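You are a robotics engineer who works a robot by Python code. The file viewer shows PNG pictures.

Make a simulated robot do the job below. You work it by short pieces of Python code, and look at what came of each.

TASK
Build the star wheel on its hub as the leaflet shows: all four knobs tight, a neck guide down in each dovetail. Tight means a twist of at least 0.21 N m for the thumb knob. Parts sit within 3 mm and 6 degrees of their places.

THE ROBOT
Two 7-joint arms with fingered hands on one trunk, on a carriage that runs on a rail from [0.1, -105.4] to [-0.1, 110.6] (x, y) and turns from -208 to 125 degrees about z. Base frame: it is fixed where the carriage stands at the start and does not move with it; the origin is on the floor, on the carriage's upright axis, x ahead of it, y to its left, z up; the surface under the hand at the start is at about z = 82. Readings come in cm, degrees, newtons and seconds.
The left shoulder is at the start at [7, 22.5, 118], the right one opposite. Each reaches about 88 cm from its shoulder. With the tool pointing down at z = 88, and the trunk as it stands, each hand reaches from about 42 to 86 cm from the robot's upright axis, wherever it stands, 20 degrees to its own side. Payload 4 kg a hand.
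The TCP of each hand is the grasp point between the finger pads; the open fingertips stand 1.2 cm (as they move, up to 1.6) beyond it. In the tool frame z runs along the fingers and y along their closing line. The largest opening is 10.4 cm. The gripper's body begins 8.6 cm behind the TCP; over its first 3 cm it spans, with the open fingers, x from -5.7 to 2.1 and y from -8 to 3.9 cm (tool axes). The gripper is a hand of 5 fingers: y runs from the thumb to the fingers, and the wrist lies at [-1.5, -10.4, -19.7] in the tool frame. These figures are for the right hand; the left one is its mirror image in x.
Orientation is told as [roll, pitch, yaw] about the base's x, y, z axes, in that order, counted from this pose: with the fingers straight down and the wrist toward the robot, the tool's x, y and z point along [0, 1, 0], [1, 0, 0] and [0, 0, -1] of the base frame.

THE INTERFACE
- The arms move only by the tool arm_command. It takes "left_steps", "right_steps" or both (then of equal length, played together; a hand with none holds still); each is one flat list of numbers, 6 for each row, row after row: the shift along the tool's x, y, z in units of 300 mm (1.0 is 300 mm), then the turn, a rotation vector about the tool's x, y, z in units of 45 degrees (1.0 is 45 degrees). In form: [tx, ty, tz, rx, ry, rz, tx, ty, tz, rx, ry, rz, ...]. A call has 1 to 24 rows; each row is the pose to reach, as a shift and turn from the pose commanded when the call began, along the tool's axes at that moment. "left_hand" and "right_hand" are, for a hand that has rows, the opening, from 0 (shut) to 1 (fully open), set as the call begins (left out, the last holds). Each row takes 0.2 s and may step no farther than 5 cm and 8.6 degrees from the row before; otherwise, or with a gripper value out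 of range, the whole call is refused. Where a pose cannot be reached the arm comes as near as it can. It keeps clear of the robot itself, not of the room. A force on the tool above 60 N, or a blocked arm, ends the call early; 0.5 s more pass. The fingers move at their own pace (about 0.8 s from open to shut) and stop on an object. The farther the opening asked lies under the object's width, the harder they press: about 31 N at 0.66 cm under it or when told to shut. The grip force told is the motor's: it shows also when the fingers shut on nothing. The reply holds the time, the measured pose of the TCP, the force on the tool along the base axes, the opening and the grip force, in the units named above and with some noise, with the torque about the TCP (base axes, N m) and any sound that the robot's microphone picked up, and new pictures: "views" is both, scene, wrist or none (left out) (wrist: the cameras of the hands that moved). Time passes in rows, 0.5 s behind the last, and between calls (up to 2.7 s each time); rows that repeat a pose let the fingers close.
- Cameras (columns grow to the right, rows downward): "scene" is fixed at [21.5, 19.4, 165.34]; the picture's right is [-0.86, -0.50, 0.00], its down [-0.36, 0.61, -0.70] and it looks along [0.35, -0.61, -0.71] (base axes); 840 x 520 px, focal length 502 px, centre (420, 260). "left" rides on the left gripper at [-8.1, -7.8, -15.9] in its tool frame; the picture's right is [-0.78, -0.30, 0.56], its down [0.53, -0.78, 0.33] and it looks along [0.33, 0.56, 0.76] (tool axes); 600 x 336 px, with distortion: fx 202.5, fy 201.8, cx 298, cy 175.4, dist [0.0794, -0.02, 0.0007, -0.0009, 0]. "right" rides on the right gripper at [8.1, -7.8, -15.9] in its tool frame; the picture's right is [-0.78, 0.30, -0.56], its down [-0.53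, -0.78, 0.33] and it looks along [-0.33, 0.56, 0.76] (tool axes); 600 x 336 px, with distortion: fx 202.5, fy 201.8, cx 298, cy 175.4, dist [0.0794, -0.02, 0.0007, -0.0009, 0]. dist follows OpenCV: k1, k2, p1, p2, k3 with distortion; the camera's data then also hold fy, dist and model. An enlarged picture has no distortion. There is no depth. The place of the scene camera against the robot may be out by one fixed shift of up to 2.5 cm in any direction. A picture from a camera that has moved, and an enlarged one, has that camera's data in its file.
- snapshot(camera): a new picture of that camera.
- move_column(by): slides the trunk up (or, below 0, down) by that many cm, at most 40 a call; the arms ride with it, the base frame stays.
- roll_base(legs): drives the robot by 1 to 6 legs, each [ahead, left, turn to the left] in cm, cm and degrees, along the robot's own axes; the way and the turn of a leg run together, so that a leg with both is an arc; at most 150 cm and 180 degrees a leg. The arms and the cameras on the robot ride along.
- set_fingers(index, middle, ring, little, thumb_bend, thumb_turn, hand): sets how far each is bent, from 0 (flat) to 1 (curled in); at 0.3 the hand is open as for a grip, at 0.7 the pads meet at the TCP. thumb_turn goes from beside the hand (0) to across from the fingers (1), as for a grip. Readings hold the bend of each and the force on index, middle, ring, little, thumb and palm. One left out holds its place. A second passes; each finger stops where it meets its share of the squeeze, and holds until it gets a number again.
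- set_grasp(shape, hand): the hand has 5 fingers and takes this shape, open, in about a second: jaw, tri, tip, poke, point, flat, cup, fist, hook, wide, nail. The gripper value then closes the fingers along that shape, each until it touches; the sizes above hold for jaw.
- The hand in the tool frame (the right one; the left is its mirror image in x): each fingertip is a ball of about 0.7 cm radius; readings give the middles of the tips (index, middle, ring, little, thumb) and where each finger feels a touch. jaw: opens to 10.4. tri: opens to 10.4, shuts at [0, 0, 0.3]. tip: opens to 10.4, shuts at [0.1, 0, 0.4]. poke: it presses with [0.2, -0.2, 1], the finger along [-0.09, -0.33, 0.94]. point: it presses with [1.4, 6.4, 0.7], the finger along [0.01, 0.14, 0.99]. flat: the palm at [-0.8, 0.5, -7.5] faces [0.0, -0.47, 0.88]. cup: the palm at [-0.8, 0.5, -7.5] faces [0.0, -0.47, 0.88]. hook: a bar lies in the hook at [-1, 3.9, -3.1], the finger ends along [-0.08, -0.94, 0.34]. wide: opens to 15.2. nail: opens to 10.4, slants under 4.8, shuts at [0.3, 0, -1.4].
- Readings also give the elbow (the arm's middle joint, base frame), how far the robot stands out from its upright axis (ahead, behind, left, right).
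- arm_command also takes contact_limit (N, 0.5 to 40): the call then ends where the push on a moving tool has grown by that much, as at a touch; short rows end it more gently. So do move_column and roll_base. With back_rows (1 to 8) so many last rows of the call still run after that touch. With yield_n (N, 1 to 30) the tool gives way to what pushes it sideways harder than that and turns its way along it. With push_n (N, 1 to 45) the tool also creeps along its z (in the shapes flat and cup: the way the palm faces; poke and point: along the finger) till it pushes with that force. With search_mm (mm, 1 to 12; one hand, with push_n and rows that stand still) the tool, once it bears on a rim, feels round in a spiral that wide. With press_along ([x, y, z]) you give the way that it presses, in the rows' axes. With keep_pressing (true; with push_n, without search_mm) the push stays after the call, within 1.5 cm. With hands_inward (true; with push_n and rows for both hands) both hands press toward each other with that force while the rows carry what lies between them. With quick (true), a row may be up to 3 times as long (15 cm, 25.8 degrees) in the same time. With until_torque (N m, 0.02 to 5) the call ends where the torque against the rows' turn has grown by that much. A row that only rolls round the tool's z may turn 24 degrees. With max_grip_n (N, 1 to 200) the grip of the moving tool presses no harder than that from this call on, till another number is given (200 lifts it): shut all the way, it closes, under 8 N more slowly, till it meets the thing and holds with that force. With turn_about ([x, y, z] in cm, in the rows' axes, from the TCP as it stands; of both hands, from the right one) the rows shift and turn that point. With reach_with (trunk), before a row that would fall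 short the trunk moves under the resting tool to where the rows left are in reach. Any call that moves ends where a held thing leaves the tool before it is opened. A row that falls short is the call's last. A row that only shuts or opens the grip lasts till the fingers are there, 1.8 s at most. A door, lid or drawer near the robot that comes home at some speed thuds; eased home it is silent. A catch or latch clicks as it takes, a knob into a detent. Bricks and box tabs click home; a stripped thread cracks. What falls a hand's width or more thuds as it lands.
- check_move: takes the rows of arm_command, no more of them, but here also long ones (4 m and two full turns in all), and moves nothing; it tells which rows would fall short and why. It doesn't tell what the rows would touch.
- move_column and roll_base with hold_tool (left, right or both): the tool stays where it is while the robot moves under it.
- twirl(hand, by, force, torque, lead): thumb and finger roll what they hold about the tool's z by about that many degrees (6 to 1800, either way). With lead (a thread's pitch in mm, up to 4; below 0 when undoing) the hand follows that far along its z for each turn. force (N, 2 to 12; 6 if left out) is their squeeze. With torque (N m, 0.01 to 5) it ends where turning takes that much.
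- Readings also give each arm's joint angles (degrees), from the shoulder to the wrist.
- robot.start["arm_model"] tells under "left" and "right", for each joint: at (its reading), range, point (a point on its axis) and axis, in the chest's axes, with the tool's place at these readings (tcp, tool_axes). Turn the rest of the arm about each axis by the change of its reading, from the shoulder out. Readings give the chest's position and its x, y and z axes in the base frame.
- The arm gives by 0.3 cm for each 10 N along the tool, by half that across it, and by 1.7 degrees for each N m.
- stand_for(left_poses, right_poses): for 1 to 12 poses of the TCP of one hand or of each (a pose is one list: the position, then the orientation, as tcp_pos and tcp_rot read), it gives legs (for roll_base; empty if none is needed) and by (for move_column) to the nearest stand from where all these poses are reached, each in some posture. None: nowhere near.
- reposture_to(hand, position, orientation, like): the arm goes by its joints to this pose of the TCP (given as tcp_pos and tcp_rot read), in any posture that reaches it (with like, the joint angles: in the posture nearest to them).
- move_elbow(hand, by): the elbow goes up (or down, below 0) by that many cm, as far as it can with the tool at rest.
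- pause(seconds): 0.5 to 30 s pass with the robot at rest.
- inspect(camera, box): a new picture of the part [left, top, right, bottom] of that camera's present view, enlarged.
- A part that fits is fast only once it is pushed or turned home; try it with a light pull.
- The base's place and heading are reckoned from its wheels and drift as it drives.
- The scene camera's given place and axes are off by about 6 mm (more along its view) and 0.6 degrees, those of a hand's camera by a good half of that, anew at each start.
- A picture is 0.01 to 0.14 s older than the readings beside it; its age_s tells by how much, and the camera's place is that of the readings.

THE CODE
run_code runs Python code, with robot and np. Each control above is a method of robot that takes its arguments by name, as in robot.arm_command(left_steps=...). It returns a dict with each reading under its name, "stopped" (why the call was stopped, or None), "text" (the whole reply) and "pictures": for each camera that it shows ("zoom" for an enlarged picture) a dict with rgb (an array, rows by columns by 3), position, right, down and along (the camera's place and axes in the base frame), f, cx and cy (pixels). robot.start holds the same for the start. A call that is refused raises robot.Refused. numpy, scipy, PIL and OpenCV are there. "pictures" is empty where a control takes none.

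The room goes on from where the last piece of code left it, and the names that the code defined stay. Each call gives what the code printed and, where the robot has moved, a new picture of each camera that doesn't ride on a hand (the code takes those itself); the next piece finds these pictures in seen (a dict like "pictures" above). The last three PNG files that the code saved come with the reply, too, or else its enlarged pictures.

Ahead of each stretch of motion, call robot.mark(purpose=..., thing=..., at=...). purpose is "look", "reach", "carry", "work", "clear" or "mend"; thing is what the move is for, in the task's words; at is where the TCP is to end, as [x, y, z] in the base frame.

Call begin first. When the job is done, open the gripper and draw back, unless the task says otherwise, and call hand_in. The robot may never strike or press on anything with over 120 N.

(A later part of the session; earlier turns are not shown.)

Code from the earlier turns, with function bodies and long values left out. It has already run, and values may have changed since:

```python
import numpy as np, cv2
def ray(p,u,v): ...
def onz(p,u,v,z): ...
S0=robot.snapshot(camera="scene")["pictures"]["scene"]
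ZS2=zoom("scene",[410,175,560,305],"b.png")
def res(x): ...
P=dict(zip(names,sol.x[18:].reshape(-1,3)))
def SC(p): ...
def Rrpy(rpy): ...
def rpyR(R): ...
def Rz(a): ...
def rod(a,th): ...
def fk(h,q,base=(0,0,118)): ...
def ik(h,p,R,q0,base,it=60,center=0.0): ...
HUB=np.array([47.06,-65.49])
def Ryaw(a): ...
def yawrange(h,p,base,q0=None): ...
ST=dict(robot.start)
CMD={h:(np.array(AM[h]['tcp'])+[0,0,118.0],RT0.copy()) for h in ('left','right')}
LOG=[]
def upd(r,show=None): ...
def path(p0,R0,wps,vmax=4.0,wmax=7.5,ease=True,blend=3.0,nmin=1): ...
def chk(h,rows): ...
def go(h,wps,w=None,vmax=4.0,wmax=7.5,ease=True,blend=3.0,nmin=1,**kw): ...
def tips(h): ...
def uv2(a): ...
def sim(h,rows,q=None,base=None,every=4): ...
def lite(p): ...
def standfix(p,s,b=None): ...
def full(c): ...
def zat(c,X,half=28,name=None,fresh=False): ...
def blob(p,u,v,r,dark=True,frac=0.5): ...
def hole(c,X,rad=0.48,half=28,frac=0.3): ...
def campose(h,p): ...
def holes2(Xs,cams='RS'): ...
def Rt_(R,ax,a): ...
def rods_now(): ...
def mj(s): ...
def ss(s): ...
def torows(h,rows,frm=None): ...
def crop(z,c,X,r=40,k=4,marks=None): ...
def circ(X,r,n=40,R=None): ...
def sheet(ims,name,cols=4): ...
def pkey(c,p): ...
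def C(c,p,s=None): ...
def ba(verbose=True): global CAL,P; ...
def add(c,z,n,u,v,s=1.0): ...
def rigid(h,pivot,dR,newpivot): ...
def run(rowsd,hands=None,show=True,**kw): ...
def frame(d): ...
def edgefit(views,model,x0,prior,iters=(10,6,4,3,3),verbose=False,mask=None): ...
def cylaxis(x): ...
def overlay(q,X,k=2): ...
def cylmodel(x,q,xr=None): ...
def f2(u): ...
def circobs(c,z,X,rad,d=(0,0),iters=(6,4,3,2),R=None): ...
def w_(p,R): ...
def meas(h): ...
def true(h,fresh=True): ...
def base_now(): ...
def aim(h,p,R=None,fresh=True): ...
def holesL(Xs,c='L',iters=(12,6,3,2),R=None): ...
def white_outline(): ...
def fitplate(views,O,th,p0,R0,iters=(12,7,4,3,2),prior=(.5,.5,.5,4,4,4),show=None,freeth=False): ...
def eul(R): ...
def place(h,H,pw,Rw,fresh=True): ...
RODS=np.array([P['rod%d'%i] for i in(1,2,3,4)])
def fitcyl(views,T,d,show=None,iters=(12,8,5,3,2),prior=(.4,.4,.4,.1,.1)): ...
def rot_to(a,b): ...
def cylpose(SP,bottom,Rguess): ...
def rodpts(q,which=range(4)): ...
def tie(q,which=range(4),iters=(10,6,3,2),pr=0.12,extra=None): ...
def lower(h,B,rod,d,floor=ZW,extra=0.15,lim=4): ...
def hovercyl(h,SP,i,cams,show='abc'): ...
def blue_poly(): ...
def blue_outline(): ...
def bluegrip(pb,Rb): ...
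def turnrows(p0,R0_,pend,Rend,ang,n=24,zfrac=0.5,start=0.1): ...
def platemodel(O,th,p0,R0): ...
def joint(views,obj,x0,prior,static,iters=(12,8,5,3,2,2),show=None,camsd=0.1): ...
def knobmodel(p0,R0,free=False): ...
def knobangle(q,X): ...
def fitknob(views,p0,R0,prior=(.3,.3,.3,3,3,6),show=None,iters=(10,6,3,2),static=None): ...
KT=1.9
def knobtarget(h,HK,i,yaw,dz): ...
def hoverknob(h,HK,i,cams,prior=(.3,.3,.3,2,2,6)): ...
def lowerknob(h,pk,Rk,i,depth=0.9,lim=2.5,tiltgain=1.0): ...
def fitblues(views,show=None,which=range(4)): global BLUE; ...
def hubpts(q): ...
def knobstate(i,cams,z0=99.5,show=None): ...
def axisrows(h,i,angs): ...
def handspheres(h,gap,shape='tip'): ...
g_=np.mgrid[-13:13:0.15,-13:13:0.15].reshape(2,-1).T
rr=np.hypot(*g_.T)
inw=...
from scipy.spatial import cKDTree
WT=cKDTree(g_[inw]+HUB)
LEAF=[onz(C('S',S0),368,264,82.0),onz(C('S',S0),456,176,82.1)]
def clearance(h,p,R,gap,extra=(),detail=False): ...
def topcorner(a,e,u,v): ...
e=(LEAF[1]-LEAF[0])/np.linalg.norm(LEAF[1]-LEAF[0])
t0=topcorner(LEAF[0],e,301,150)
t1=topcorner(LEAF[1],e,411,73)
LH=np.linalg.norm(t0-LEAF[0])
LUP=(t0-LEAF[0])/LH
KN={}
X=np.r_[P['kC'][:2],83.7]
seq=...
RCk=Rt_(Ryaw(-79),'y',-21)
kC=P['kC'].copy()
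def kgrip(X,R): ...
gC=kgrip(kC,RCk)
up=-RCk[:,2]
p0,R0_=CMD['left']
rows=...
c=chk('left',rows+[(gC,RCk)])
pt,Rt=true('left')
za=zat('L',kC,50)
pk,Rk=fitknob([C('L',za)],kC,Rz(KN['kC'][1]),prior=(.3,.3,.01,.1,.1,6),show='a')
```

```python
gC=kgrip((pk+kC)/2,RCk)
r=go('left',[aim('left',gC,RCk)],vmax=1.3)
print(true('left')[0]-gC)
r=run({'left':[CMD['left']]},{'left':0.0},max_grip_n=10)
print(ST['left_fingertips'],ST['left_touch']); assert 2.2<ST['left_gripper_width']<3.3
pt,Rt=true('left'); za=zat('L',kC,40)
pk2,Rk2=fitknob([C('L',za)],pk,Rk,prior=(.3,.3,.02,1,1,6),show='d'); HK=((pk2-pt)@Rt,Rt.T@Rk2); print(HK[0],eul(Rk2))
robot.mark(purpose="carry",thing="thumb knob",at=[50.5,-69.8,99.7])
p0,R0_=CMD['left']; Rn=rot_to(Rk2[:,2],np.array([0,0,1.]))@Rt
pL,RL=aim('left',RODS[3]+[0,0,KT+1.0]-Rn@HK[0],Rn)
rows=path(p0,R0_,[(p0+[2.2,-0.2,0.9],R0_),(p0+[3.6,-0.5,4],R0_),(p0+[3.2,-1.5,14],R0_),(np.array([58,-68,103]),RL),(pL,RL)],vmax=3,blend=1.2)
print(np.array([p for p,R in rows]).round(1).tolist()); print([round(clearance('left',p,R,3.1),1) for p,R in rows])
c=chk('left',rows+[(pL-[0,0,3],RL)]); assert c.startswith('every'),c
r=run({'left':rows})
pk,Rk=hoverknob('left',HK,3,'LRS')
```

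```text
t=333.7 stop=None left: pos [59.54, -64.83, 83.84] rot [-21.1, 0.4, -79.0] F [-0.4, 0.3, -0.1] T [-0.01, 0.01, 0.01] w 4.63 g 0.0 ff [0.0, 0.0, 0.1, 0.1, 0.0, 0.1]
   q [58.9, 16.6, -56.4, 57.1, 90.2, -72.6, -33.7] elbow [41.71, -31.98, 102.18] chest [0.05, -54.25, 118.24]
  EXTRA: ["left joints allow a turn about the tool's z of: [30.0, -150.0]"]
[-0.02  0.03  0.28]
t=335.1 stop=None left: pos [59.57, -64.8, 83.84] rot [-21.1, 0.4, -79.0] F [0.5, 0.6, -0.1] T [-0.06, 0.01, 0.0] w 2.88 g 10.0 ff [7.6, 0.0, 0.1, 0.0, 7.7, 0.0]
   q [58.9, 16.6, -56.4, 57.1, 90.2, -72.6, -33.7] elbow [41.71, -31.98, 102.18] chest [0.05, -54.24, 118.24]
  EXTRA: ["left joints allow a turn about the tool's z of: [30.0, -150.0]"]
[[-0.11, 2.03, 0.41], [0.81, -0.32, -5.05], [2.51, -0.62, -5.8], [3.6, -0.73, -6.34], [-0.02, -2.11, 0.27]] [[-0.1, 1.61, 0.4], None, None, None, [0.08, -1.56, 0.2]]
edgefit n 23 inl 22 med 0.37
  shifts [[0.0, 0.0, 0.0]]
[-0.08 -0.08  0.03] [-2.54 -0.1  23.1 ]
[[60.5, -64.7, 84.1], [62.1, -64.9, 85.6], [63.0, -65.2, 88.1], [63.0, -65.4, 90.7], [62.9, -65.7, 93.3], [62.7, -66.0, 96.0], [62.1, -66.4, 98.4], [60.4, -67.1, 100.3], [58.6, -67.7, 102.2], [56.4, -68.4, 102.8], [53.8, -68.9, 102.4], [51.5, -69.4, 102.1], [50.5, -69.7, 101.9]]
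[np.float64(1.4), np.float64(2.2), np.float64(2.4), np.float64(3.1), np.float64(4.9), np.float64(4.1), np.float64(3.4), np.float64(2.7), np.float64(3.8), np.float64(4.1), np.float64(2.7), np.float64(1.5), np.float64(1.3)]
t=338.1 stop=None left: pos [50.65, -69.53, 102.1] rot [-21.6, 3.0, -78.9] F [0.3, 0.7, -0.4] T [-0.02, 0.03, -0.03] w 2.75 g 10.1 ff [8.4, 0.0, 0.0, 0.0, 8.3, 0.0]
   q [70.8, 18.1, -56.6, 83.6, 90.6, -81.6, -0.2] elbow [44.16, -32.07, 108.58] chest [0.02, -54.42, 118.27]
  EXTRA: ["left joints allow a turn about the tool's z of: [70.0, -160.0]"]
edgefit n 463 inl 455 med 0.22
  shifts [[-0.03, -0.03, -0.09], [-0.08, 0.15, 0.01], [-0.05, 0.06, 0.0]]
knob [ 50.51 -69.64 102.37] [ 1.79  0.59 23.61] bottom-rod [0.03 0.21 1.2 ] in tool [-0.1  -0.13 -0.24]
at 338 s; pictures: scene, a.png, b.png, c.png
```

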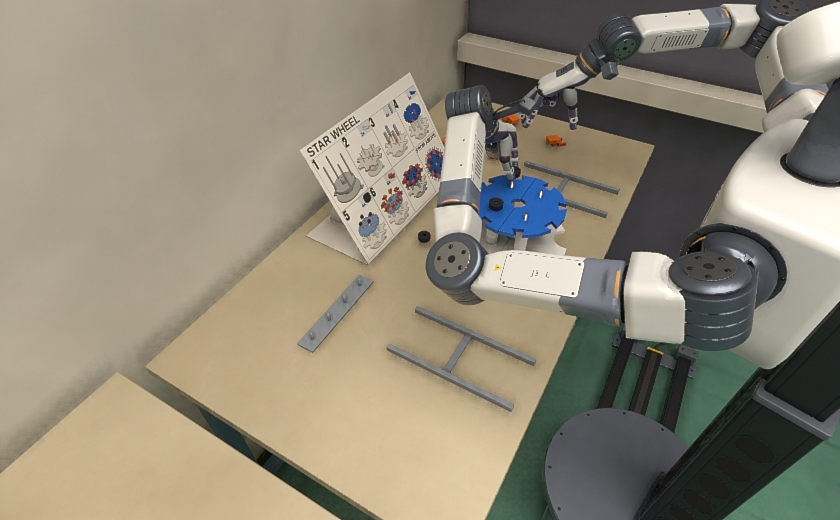

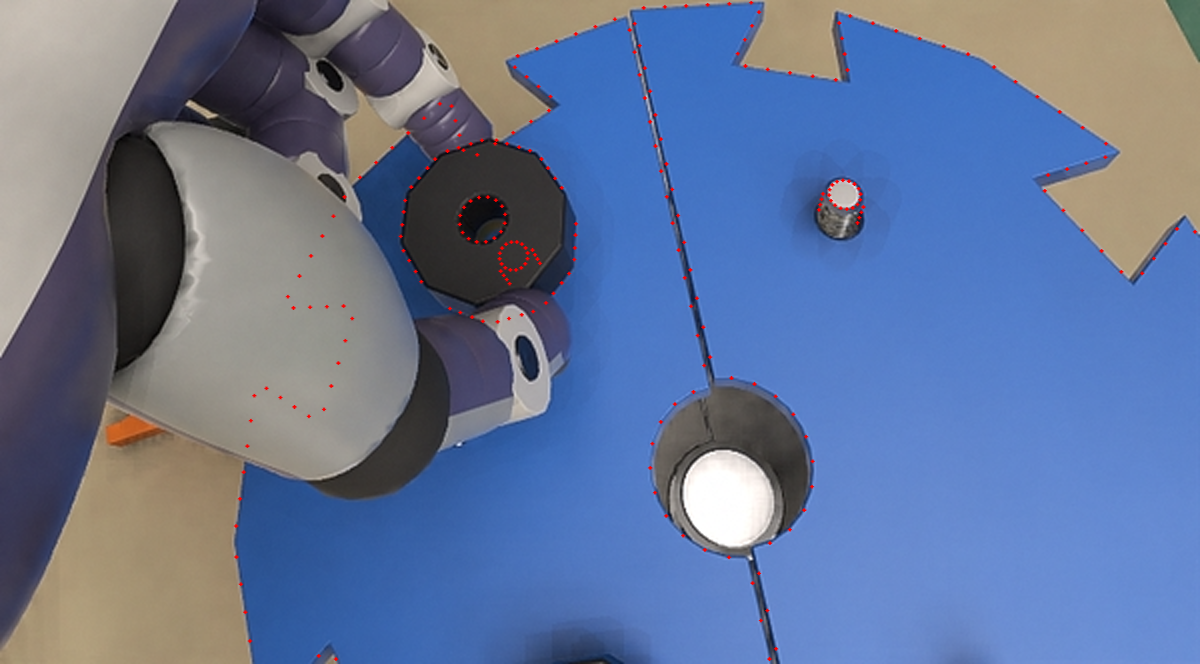

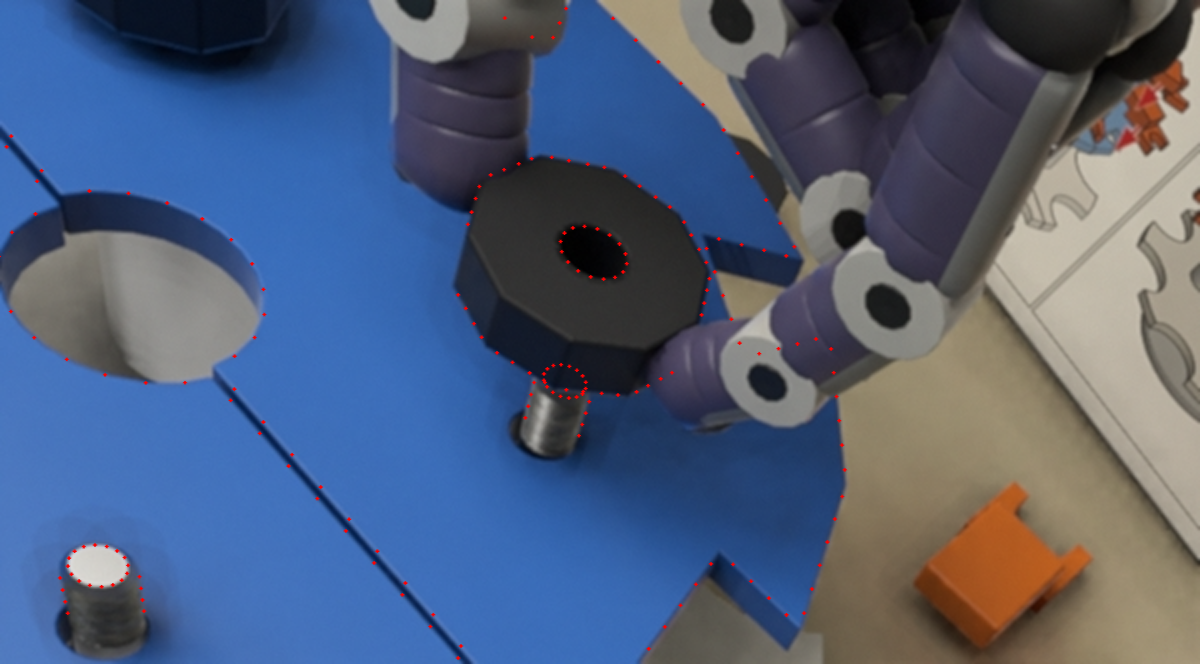

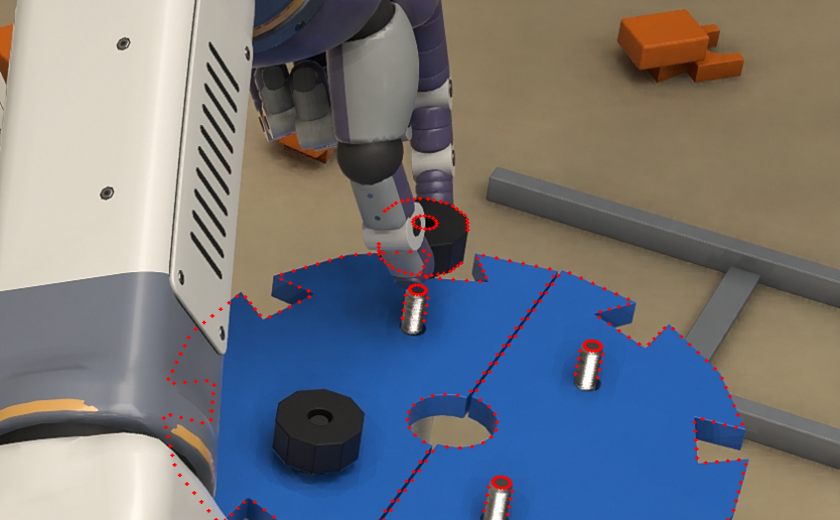

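```python
print(CMD['left'][0],rpyR(CMD['left'][1]))
print(pk,Rk)
```

```text
[ 50.48 -69.67 101.94] [-21.69   2.91 -78.53]
[ 50.51 -69.64 102.37] [[ 0.92 -0.4   0.02]
 [ 0.4   0.92 -0.02]
 [-0.01  0.03  1.  ]]
at 338 s; pictures: none, as the robot has not moved
```

```python
robot.mark(purpose='carry',thing='knob onto its rod',at=[50.5,-69.8,99.7])
r=lowerknob('left',pk,Rk,3,depth=1.6)
print(r['stopped'])
pt,Rt=true('left'); print(pt,rpyR(Rt))
pk2,Rk2=hoverknob('left',HK,3,'LRS',prior=(.2,.2,.3,3,3,6))
```

```text
t=341.8 stop=stopped in row 16 (left hand): the force on the tool changed by as much as was asked; the commanded pose now lies on the row's line, as far along as the tool got left: pos [50.57, -69.75, 99.85] rot [-21.1, 1.4, -78.9] F [1.3, 1.4, -1.5] T [-0.03, 0.01, 0.01] w 2.72 g 10.3 ff [8.2, 0.0, 0.0, 0.0, 9.2, 0.1]
   q [67.8, 18.7, -56.8, 84.9, 88.9, -78.7, -1.7] elbow [44.15, -31.36, 107.01] chest [0.07, -54.38, 118.27]
  EXTRA: ["left joints allow a turn about the tool's z of: [80.0, -160.0]", "stopped in row 16 (left hand): the force on the tool changed by as much as was asked; the commanded pose now lies on the row's line, as far along as the tool got"]
stopped in row 16 (left hand): the force on the tool changed by as much as was asked; the commanded pose now lies on the row's line, as far along as the tool got
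[ 50.46 -69.91  99.87] [-21.08   1.32 -78.75]
edgefit n 453 inl 447 med 0.21
  shifts [[-0.03, 0.01, -0.03], [-0.09, 0.14, 0.0], [-0.04, 0.05, -0.0]]
knob [ 50.46 -69.77 100.04] [ 0.13  0.84 22.64] bottom-rod [-0.01  0.03 -1.14] in tool [-0.03 -0.14 -0.17]
at 342 s; pictures: scene, a.png, b.png, c.png
```

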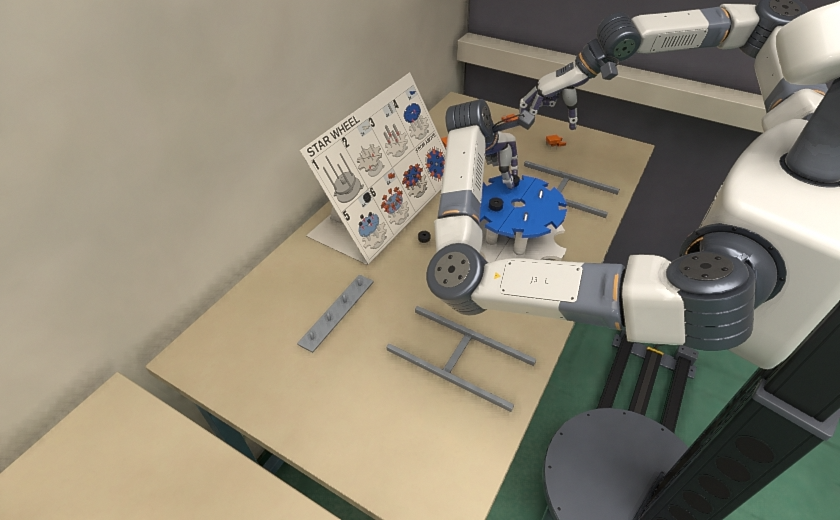

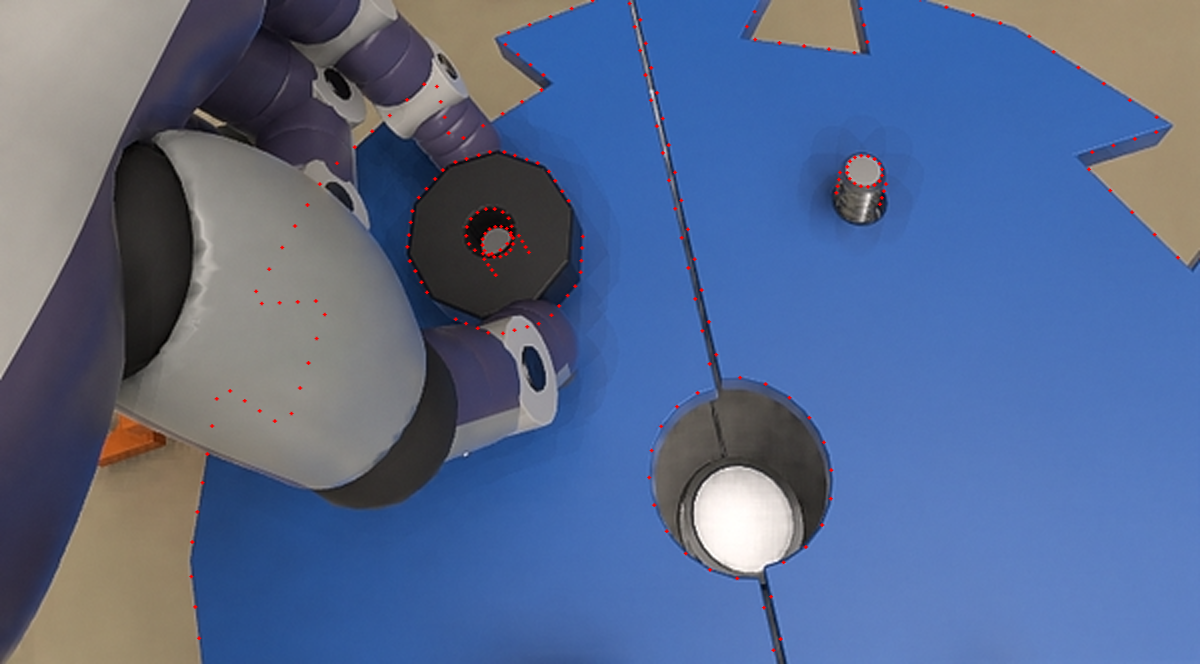

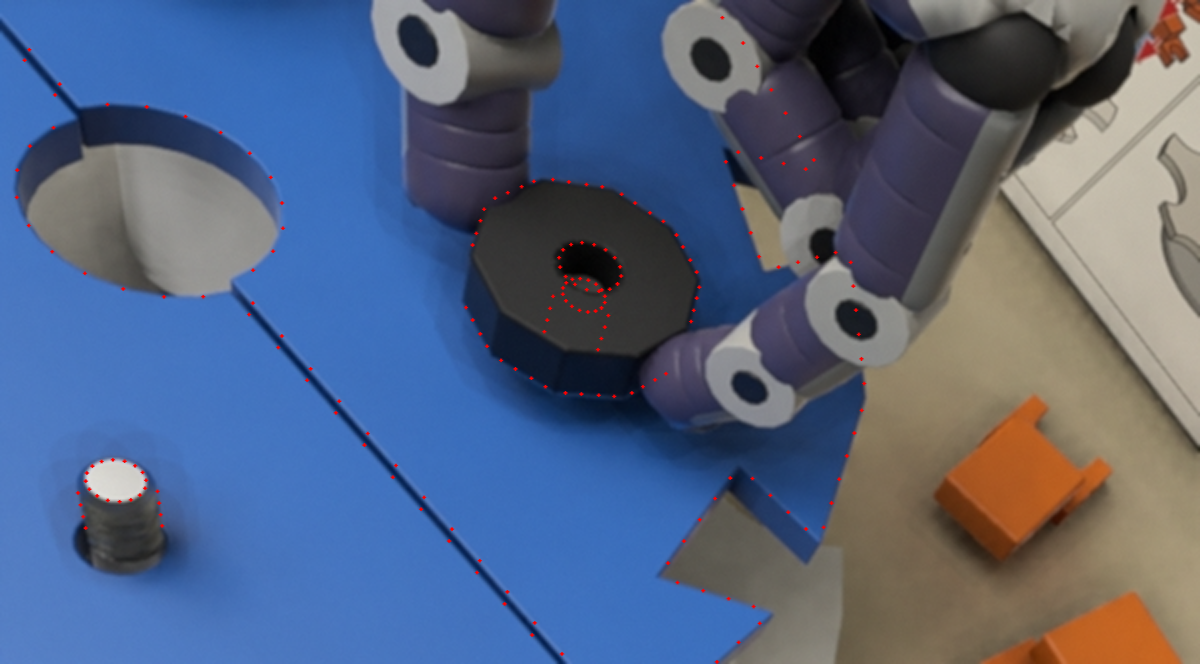

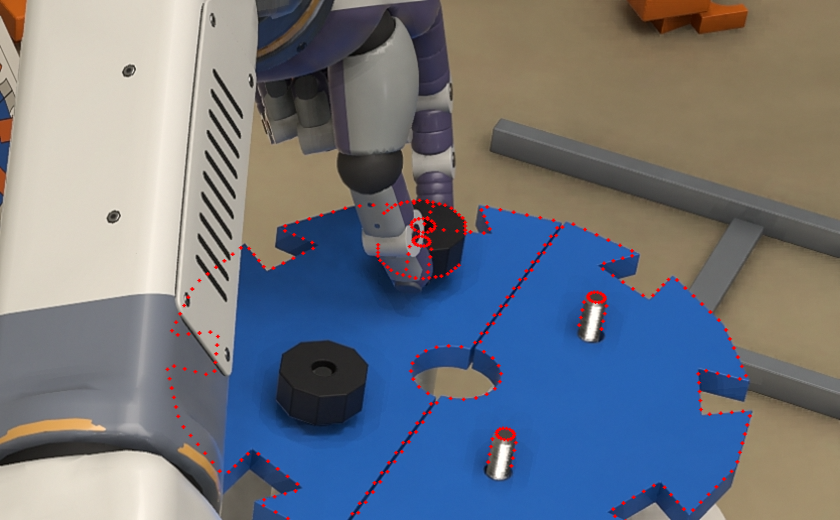

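```python
FREE=[1,2]
for yaw in (-79,-65,-55):
    R=Ryaw(yaw); pw=np.r_[RODS[3][:2],99.65]-R@np.array([0,-0.15,0])
    rows=path(*CMD['left'],[aim('left',pw,R)],vmax=1,wmax=6)
    print(yaw,len(rows),chk('left',rows)); sim('left',rows,every=10)
for l in LOG[-22:]:
    print(l['time'],l['left_tcp_pos'],l['left_tcp_rot'],l['left_gripper_width'],l.get('stopped'), [x for x in l['text'].split('\n') if 'roll' in x])
```

```text
-79 6 every row is in reach
left fingertips at the last pose, as now bent (base frame): [[50.8, -71.8, 99.1], [51.2, -69.6, 105.4], [52.8, -69.1, 106.1], [54.0, -68.7, 106.5], [50.2, -67.8, 99.2]]
0 [ 50.41 -69.84  99.83] [-19.   1. -79.] e0.00 [ 69.  20. -59.  87.  88. -77.  -1.] elb [ 44. -31. 108.]
5 [ 50.42 -69.88  99.63] [  0.  -0. -79.] e0.00 [ 75.  24. -69.  99.  75. -69.   5.] elb [ 45. -29. 111.]
-65 7 every row is in reach
left fingertips at the last pose, as now bent (base frame): [[51.3, -71.7, 99.1], [51.1, -69.4, 105.4], [52.6, -68.6, 106.1], [53.6, -67.9, 106.5], [49.7, -67.9, 99.2]]
0 [ 50.42 -69.84  99.83] [-19.   1. -78.] e0.00 [ 69.  20. -59.  87.  88. -76.   0.] elb [ 44. -31. 108.]
6 [ 50.46 -69.87  99.63] [  0.  -0. -65.] e0.00 [ 77.  24. -73. 104.  66. -70.  25.] elb [ 45. -29. 112.]
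-55 8 every row is in reach
left fingertips at the last pose, as now bent (base frame): [[51.6, -71.5, 99.1], [51.0, -69.3, 105.4], [52.3, -68.2, 106.1], [53.2, -67.4, 106.5], [49.4, -68.1, 99.2]]
0 [ 50.42 -69.84  99.84] [-19.   1. -77.] e0.00 [ 69.  20. -59.  87.  88. -76.   1.] elb [ 44. -31. 108.]
7 [ 50.48 -69.85  99.63] [  0.  -0. -55.] e0.00 [ 79.  24. -76. 106.  60. -73.  39.] elb [ 45. -29. 113.]
172.4 [58.14, -12.32, 89.11] [-0.3, 0.0, 5.2] 5.11 stopped in row 9 (right hand): the force on the tool changed by as much as was asked; the commanded pose now lies on the row's line, as far along as the tool got []
175.1 [58.17, -12.33, 89.09] [-0.3, 0.0, 5.2] 5.11 stopped in row 9 (right hand): the force on the tool changed by as much as was asked; the commanded pose now lies on the row's line, as far along as the tool got []
176.4 [58.18, -12.32, 89.1] [-0.3, 0.0, 5.2] 5.11 None []
179.0 [58.19, -12.3, 89.06] [-0.3, 0.0, 5.2] 5.11 None []
180.4 [58.46, -12.41, 83.73] [-0.1, 0.1, -1.7] 5.11 None []
182.2 [58.44, -12.43, 83.73] [-0.1, 0.1, -1.7] 2.58 None []
185.9 [50.77, -61.04, 102.15] [-0.3, -0.5, -45.4] 2.66 None []
188.7 [50.63, -61.01, 99.97] [1.7, 0.4, -44.9] 2.61 None []
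190.5 [50.72, -60.87, 99.56] [1.7, 0.4, -44.9] 2.65 stopped in row 6 (left hand): the force on the tool changed by as much as was asked; the commanded pose now lies on the row's line, as far along as the tool got []
249.8 [50.73, -60.91, 99.27] [1.8, 0.4, -45.1] 2.91 None ['fingers rolled: 1117.0']
317.2 [48.6, -62.09, 99.58] [2.4, 1.3, -101.1] 0.01 the grip shut on nothing ['fingers rolled: 306.0']
318.2 [48.46, -62.22, 101.92] [2.4, 1.2, -101.3] 0.01 None []
320.6 [50.45, -60.93, 101.61] [-0.2, 0.0, -49.9] 5.04 None []
321.8 [50.61, -61.18, 98.92] [-0.1, 0.1, -55.1] 5.04 None []
323.8 [50.59, -61.12, 98.89] [-0.1, 0.1, -55.1] 2.54 None []
328.0 [50.36, -61.01, 98.98] [0.2, 0.0, -76.4] 2.37 stopped in row 12 (left hand): the torque grew by the amount asked; the commanded pose is now the measured one []
329.5 [50.37, -61.01, 99.0] [0.0, 0.0, -76.9] 4.63 None []
332.4 [60.62, -64.86, 86.0] [-21.0, -0.4, -79.5] 4.63 None []
333.7 [59.54, -64.83, 83.84] [-21.1, 0.4, -79.0] 4.63 None []
335.1 [59.57, -64.8, 83.84] [-21.1, 0.4, -79.0] 2.88 None []
338.1 [50.65, -69.53, 102.1] [-21.6, 3.0, -78.9] 2.75 None []
341.8 [50.57, -69.75, 99.85] [-21.1, 1.4, -78.9] 2.72 stopped in row 16 (left hand): the force on the tool changed by as much as was asked; the commanded pose now lies on the row's line, as far along as the tool got []
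at 342 s; pictures: scene
```

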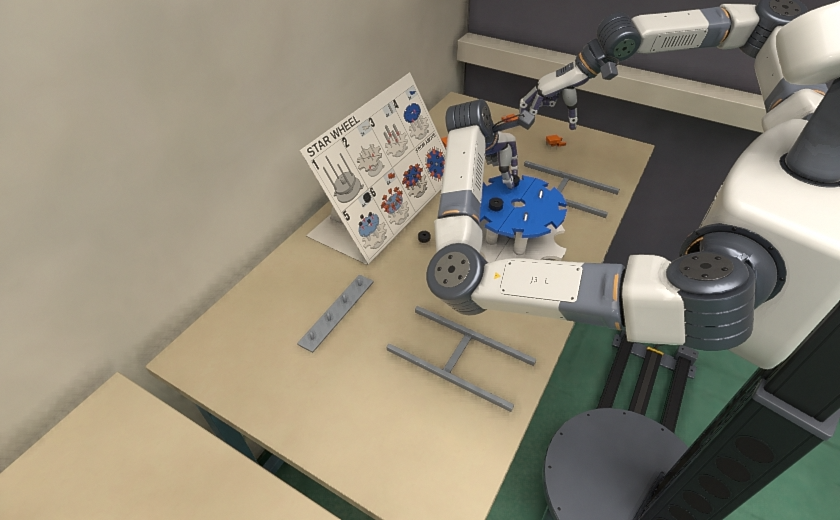

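```python
R=Ryaw(-65); pw=np.r_[RODS[3][:2],99.65]-R@np.array([0,-0.15,0])
robot.mark(purpose='work',thing='knob: run it down the thread',at=list(map(float,pw)))
tg=aim('left',pw,R); rows=[CMD['left']]*2+path(*CMD['left'],[tg],vmax=1,wmax=6)
r=run({'left':rows},{'left':0.46})
pt,Rt=true('left'); print('true',pt,rpyR(Rt),'rod in tool',(np.r_[RODS[3][:2],99.6]-pt)@Rt)
ks=knobstate(3,'LR',z0=99.95,show='ab')
```

```text
t=345.0 stop=None left: pos [50.53, -69.96, 99.5] rot [0.2, 0.0, -65.1] F [-0.4, -0.1, 0.7] T [0.01, 0.01, -0.02] w 4.81 g 0.0 ff [0.1, 0.0, 0.0, 0.0, 0.0, 0.0]
   q [70.7, 21.6, -64.5, 103.1, 61.9, -76.6, 21.2] elbow [44.18, -30.24, 108.16] chest [0.02, -54.41, 118.27]
  EXTRA: ["left joints allow a turn about the tool's z of: [170.0, -160.0]"]
true [ 50.35 -69.96  99.65] [  0.28  -0.18 -64.98] rod in tool [ 0.15 -0.11  0.05]
edgefit n 221 inl 213 med 0.22
  shifts [[-0.12, 0.03, -0.11], [-0.09, 0.15, -0.02]]
knob 3 [0.03 0.05 2.47] angle [ 0.12  0.74 22.38]
at 345 s; pictures: scene, a.png, b.png
```

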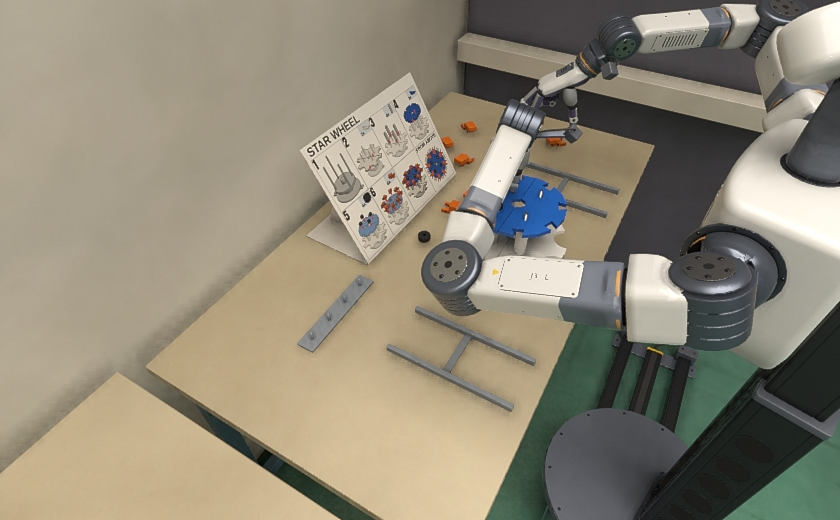

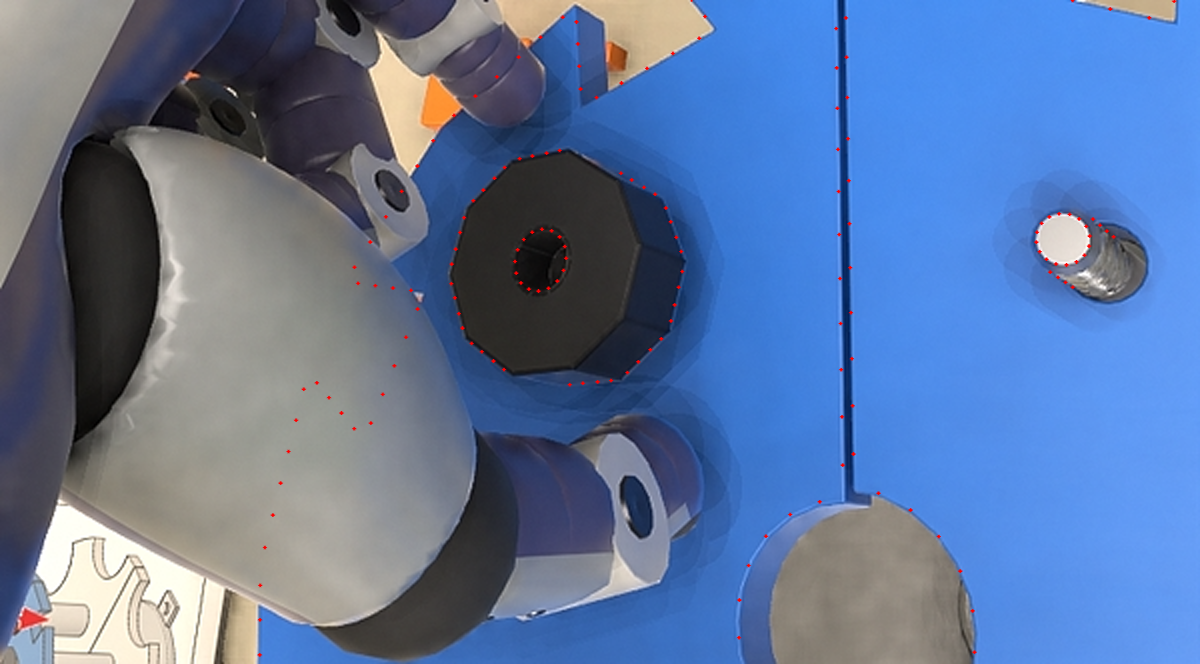

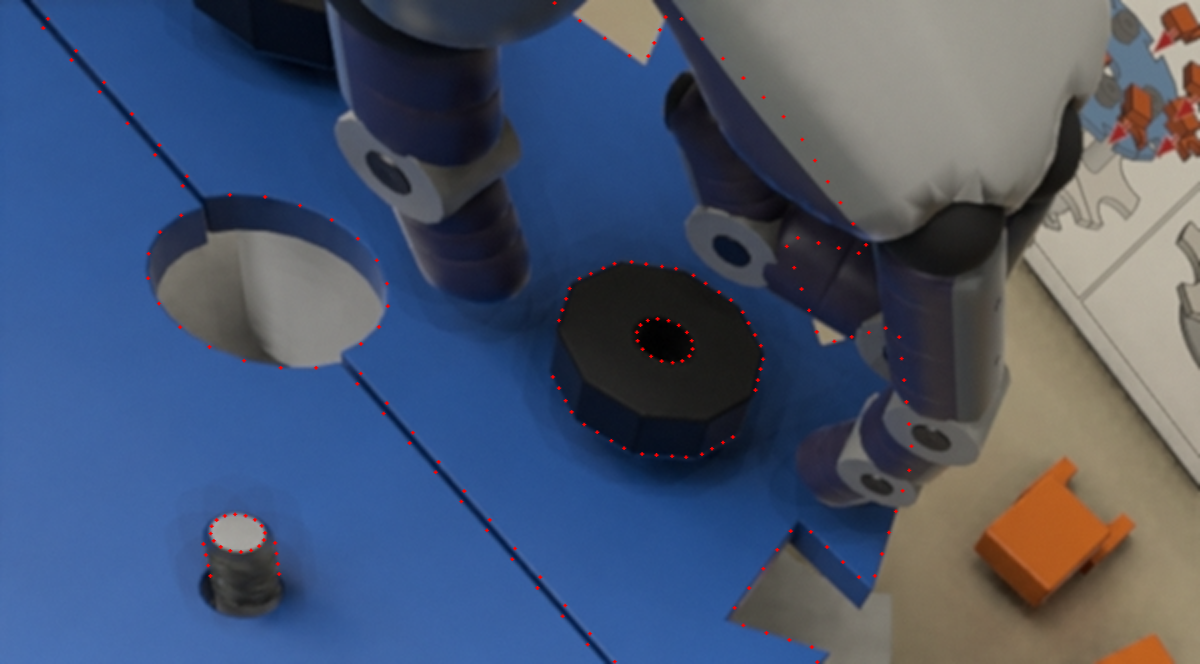

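```python
r=robot.twirl(hand='left',by=1800,force=6,torque=0.06,lead=1.25); upd(r,'left'); CMD['left']=meas('left')
print([x for x in r['text'].split('\n') if 'roll' in x or 'twirl' in x])
pt,Rt=true('left'); print('true',pt,rpyR(Rt),'rod in tool',(np.r_[RODS[3][:2],99.6]-pt)@Rt)
ks=knobstate(3,'LR',z0=99.65,show='ab')
```

```text
t=403.4 stop=the twist at the wrist rose to the torque asked for left: pos [50.45, -69.84, 99.12] rot [0.2, 0.0, -65.1] F [-0.3, -1.3, -0.7] T [-0.01, -0.01, 0.01] w 2.66 g 0.0 ff [0.0, 0.1, 0.1, 0.0, 0.1, 0.0]
   q [70.3, 21.6, -64.7, 103.2, 61.5, -76.3, 21.2] elbow [44.0, -30.09, 108.2] chest [0.03, -54.42, 118.27]
  EXTRA: ['fingers rolled: 1081.0', 'strokes: 28', 'stopped: the twist at the wrist rose to the torque asked for']
['fingers rolled: 1081.0']
true [ 50.38 -70.01  99.16] [  0.24  -0.   -65.04] rod in tool [ 0.14 -0.16 -0.44]
edgefit n 204 inl 196 med 0.27
  shifts [[-0.06, 0.03, -0.22], [-0.1, 0.14, -0.0]]
knob 3 [0.03 0.05 1.95] angle [-0.02  0.36 33.61]
at 403 s; pictures: scene, a.png, b.png
```

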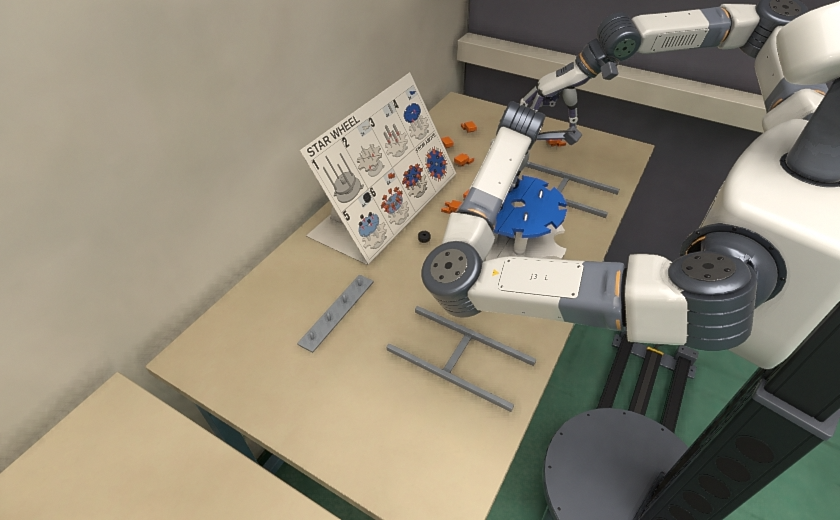

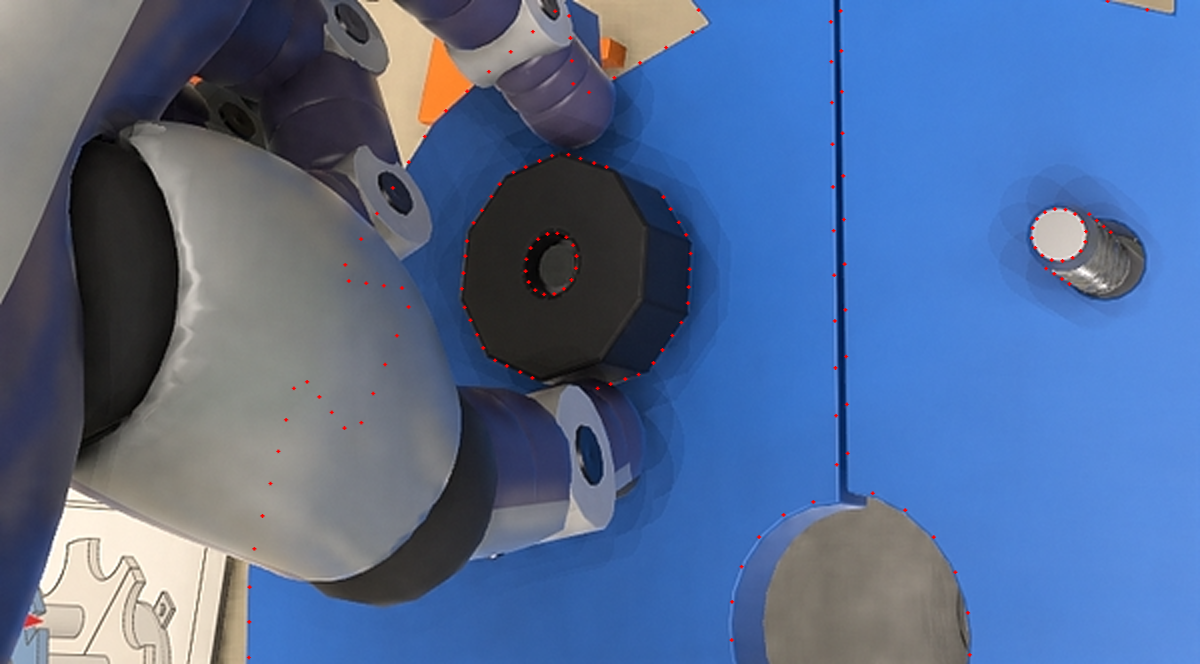

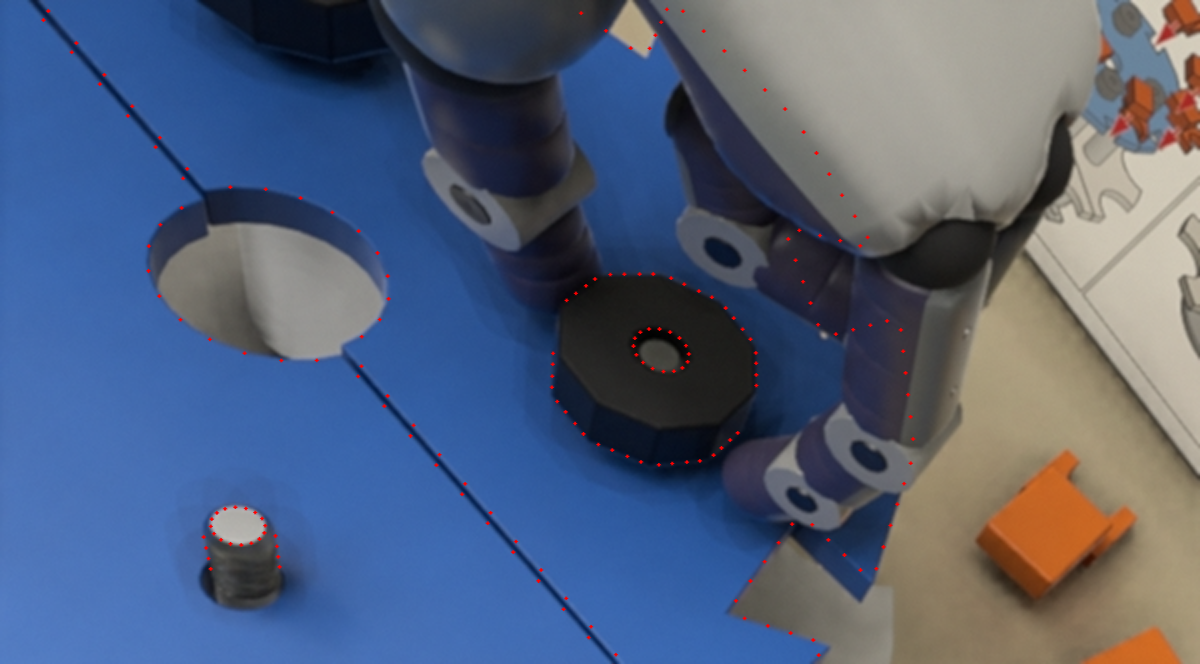

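```python
def tighten(h,i,ang,near,maxang=60,tq=0.26):
    yaw=ang+36*np.round((near-ang)/36); R=Ryaw(yaw); pw=np.r_[RODS[i][:2],99.17]-R@np.array([0,-0.12,0])
    robot.mark(purpose='work',thing='knob: tighten it',at=list(map(float,pw)))
    tg=aim(h,pw,R); rows=[CMD[h]]+path(*CMD[h],[tg],vmax=1,wmax=5,ease=False,nmin=2)
    run({h:rows},{h:0.42})
    run({h:[CMD[h]]},{h:0.0},max_grip_n=20)
    print('tips',ST[h+'_fingertips'] if h+'_fingertips' in ST else '')
    r=run({h:axisrows(h,i,np.arange(2,maxang+1,2))},until_torque=tq)
    return r
r=tighten('left',3,ks[1],-70,maxang=48)
ks2=knobstate(3,'LR',z0=99.5,show='ab'); print(ks[1],ks2[1]); print(list(ST))
```

```text
t=404.8 stop=None left: pos [50.58, -69.84, 99.19] rot [0.2, 0.1, -74.6] F [-0.5, -0.5, 0.5] T [0.0, -0.01, 0.01] w 4.35 g 0.0 ff [0.0, 0.1, 0.1, 0.0, 0.0, 0.0]
   q [70.2, 22.0, -63.7, 100.4, 68.4, -74.2, 8.6] elbow [44.0, -29.93, 107.85] chest [0.01, -54.42, 118.27]
  EXTRA: ["left joints allow a turn about the tool's z of: [160.0, -170.0]"]
t=406.4 stop=None left: pos [50.62, -69.99, 99.12] rot [0.1, 0.1, -74.5] F [2.2, -0.4, 0.0] T [-0.01, 0.0, 0.02] w 2.51 g 9.1 ff [9.9, 0.0, 0.0, 0.0, 9.3, 0.1]
   q [70.2, 22.0, -63.7, 100.3, 68.4, -74.2, 8.7] elbow [44.0, -29.93, 107.85] chest [0.04, -54.43, 118.28]
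  EXTRA: ["left joints allow a turn about the tool's z of: [160.0, -170.0]"]
tips [[0.01, 1.78, 0.41], [0.73, -0.42, -5.26], [2.52, -0.7, -5.98], [3.6, -0.69, -6.61], [0.05, -2.15, 0.23]]
t=412.8 stop=None left: pos [49.82, -69.47, 99.05] rot [-0.6, -0.1, -122.6] F [-11.9, 13.4, 0.4] T [-0.03, 0.04, -0.04] w 2.15 g 20.0 ff [14.2, 0.1, 0.0, 0.1, 14.6, 0.1]
   q [72.1, 14.9, -61.2, 79.7, 96.9, -86.1, -49.3] elbow [44.49, -33.73, 108.92] chest [-0.35, -54.14, 118.27]
  EXTRA: ["left joints allow a turn about the tool's z of: [110.0, -220.0]"]
  !! off left [-0.51  0.34 -0.09]
edgefit n 144 inl 140 med 0.24
  shifts [[-0.13, -0.04, -0.06], [-0.06, -0.06, -0.08]]
knob 3 [0.03 0.03 2.  ] angle [ 0.01 -0.04 42.85]
33.60687248417139 42.84686128980826
['stopped', 'text', 'time', 'left_tcp_pos', 'left_tcp_rot', 'left_contact_force', 'left_torque', 'left_gripper_width', 'left_gripper_force', 'left_shape', 'left_bend', 'left_finger forces', 'left_fingertips', 'left_joint angles', 'left_elbow', 'right_tcp_pos', 'right_tcp_rot', 'right_contact_force', 'right_torque', 'right_gripper_width', 'right_gripper_force', 'right_shape', 'right_bend', 'right_finger forces', 'right_fingertips', 'right_joint angles', 'right_elbow', 'trunk travel left (down, up)', 'robot x, y, heading', 'stands out', 'chest position', 'chest axes', 'pictures', 'arm_model', "right joints allow a turn about the tool's z of", 'left_mean force', 'right_mean force', 'right_touch', 'stopped in row 6 (right hand)', "left joints allow a turn about the tool's z of", 'left_touch', 'stopped in row 15 (left hand)', 'stopped in row 4 (right hand)', 'stopped in row 9 (right hand)', 'stopped in row 6 (left hand)', 'fingers rolled', 'strokes', 'stopped in row 12 (left hand)', 'stopped in row 16 (left hand)']
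at 413 s; pictures: scene, a.png, b.png
```

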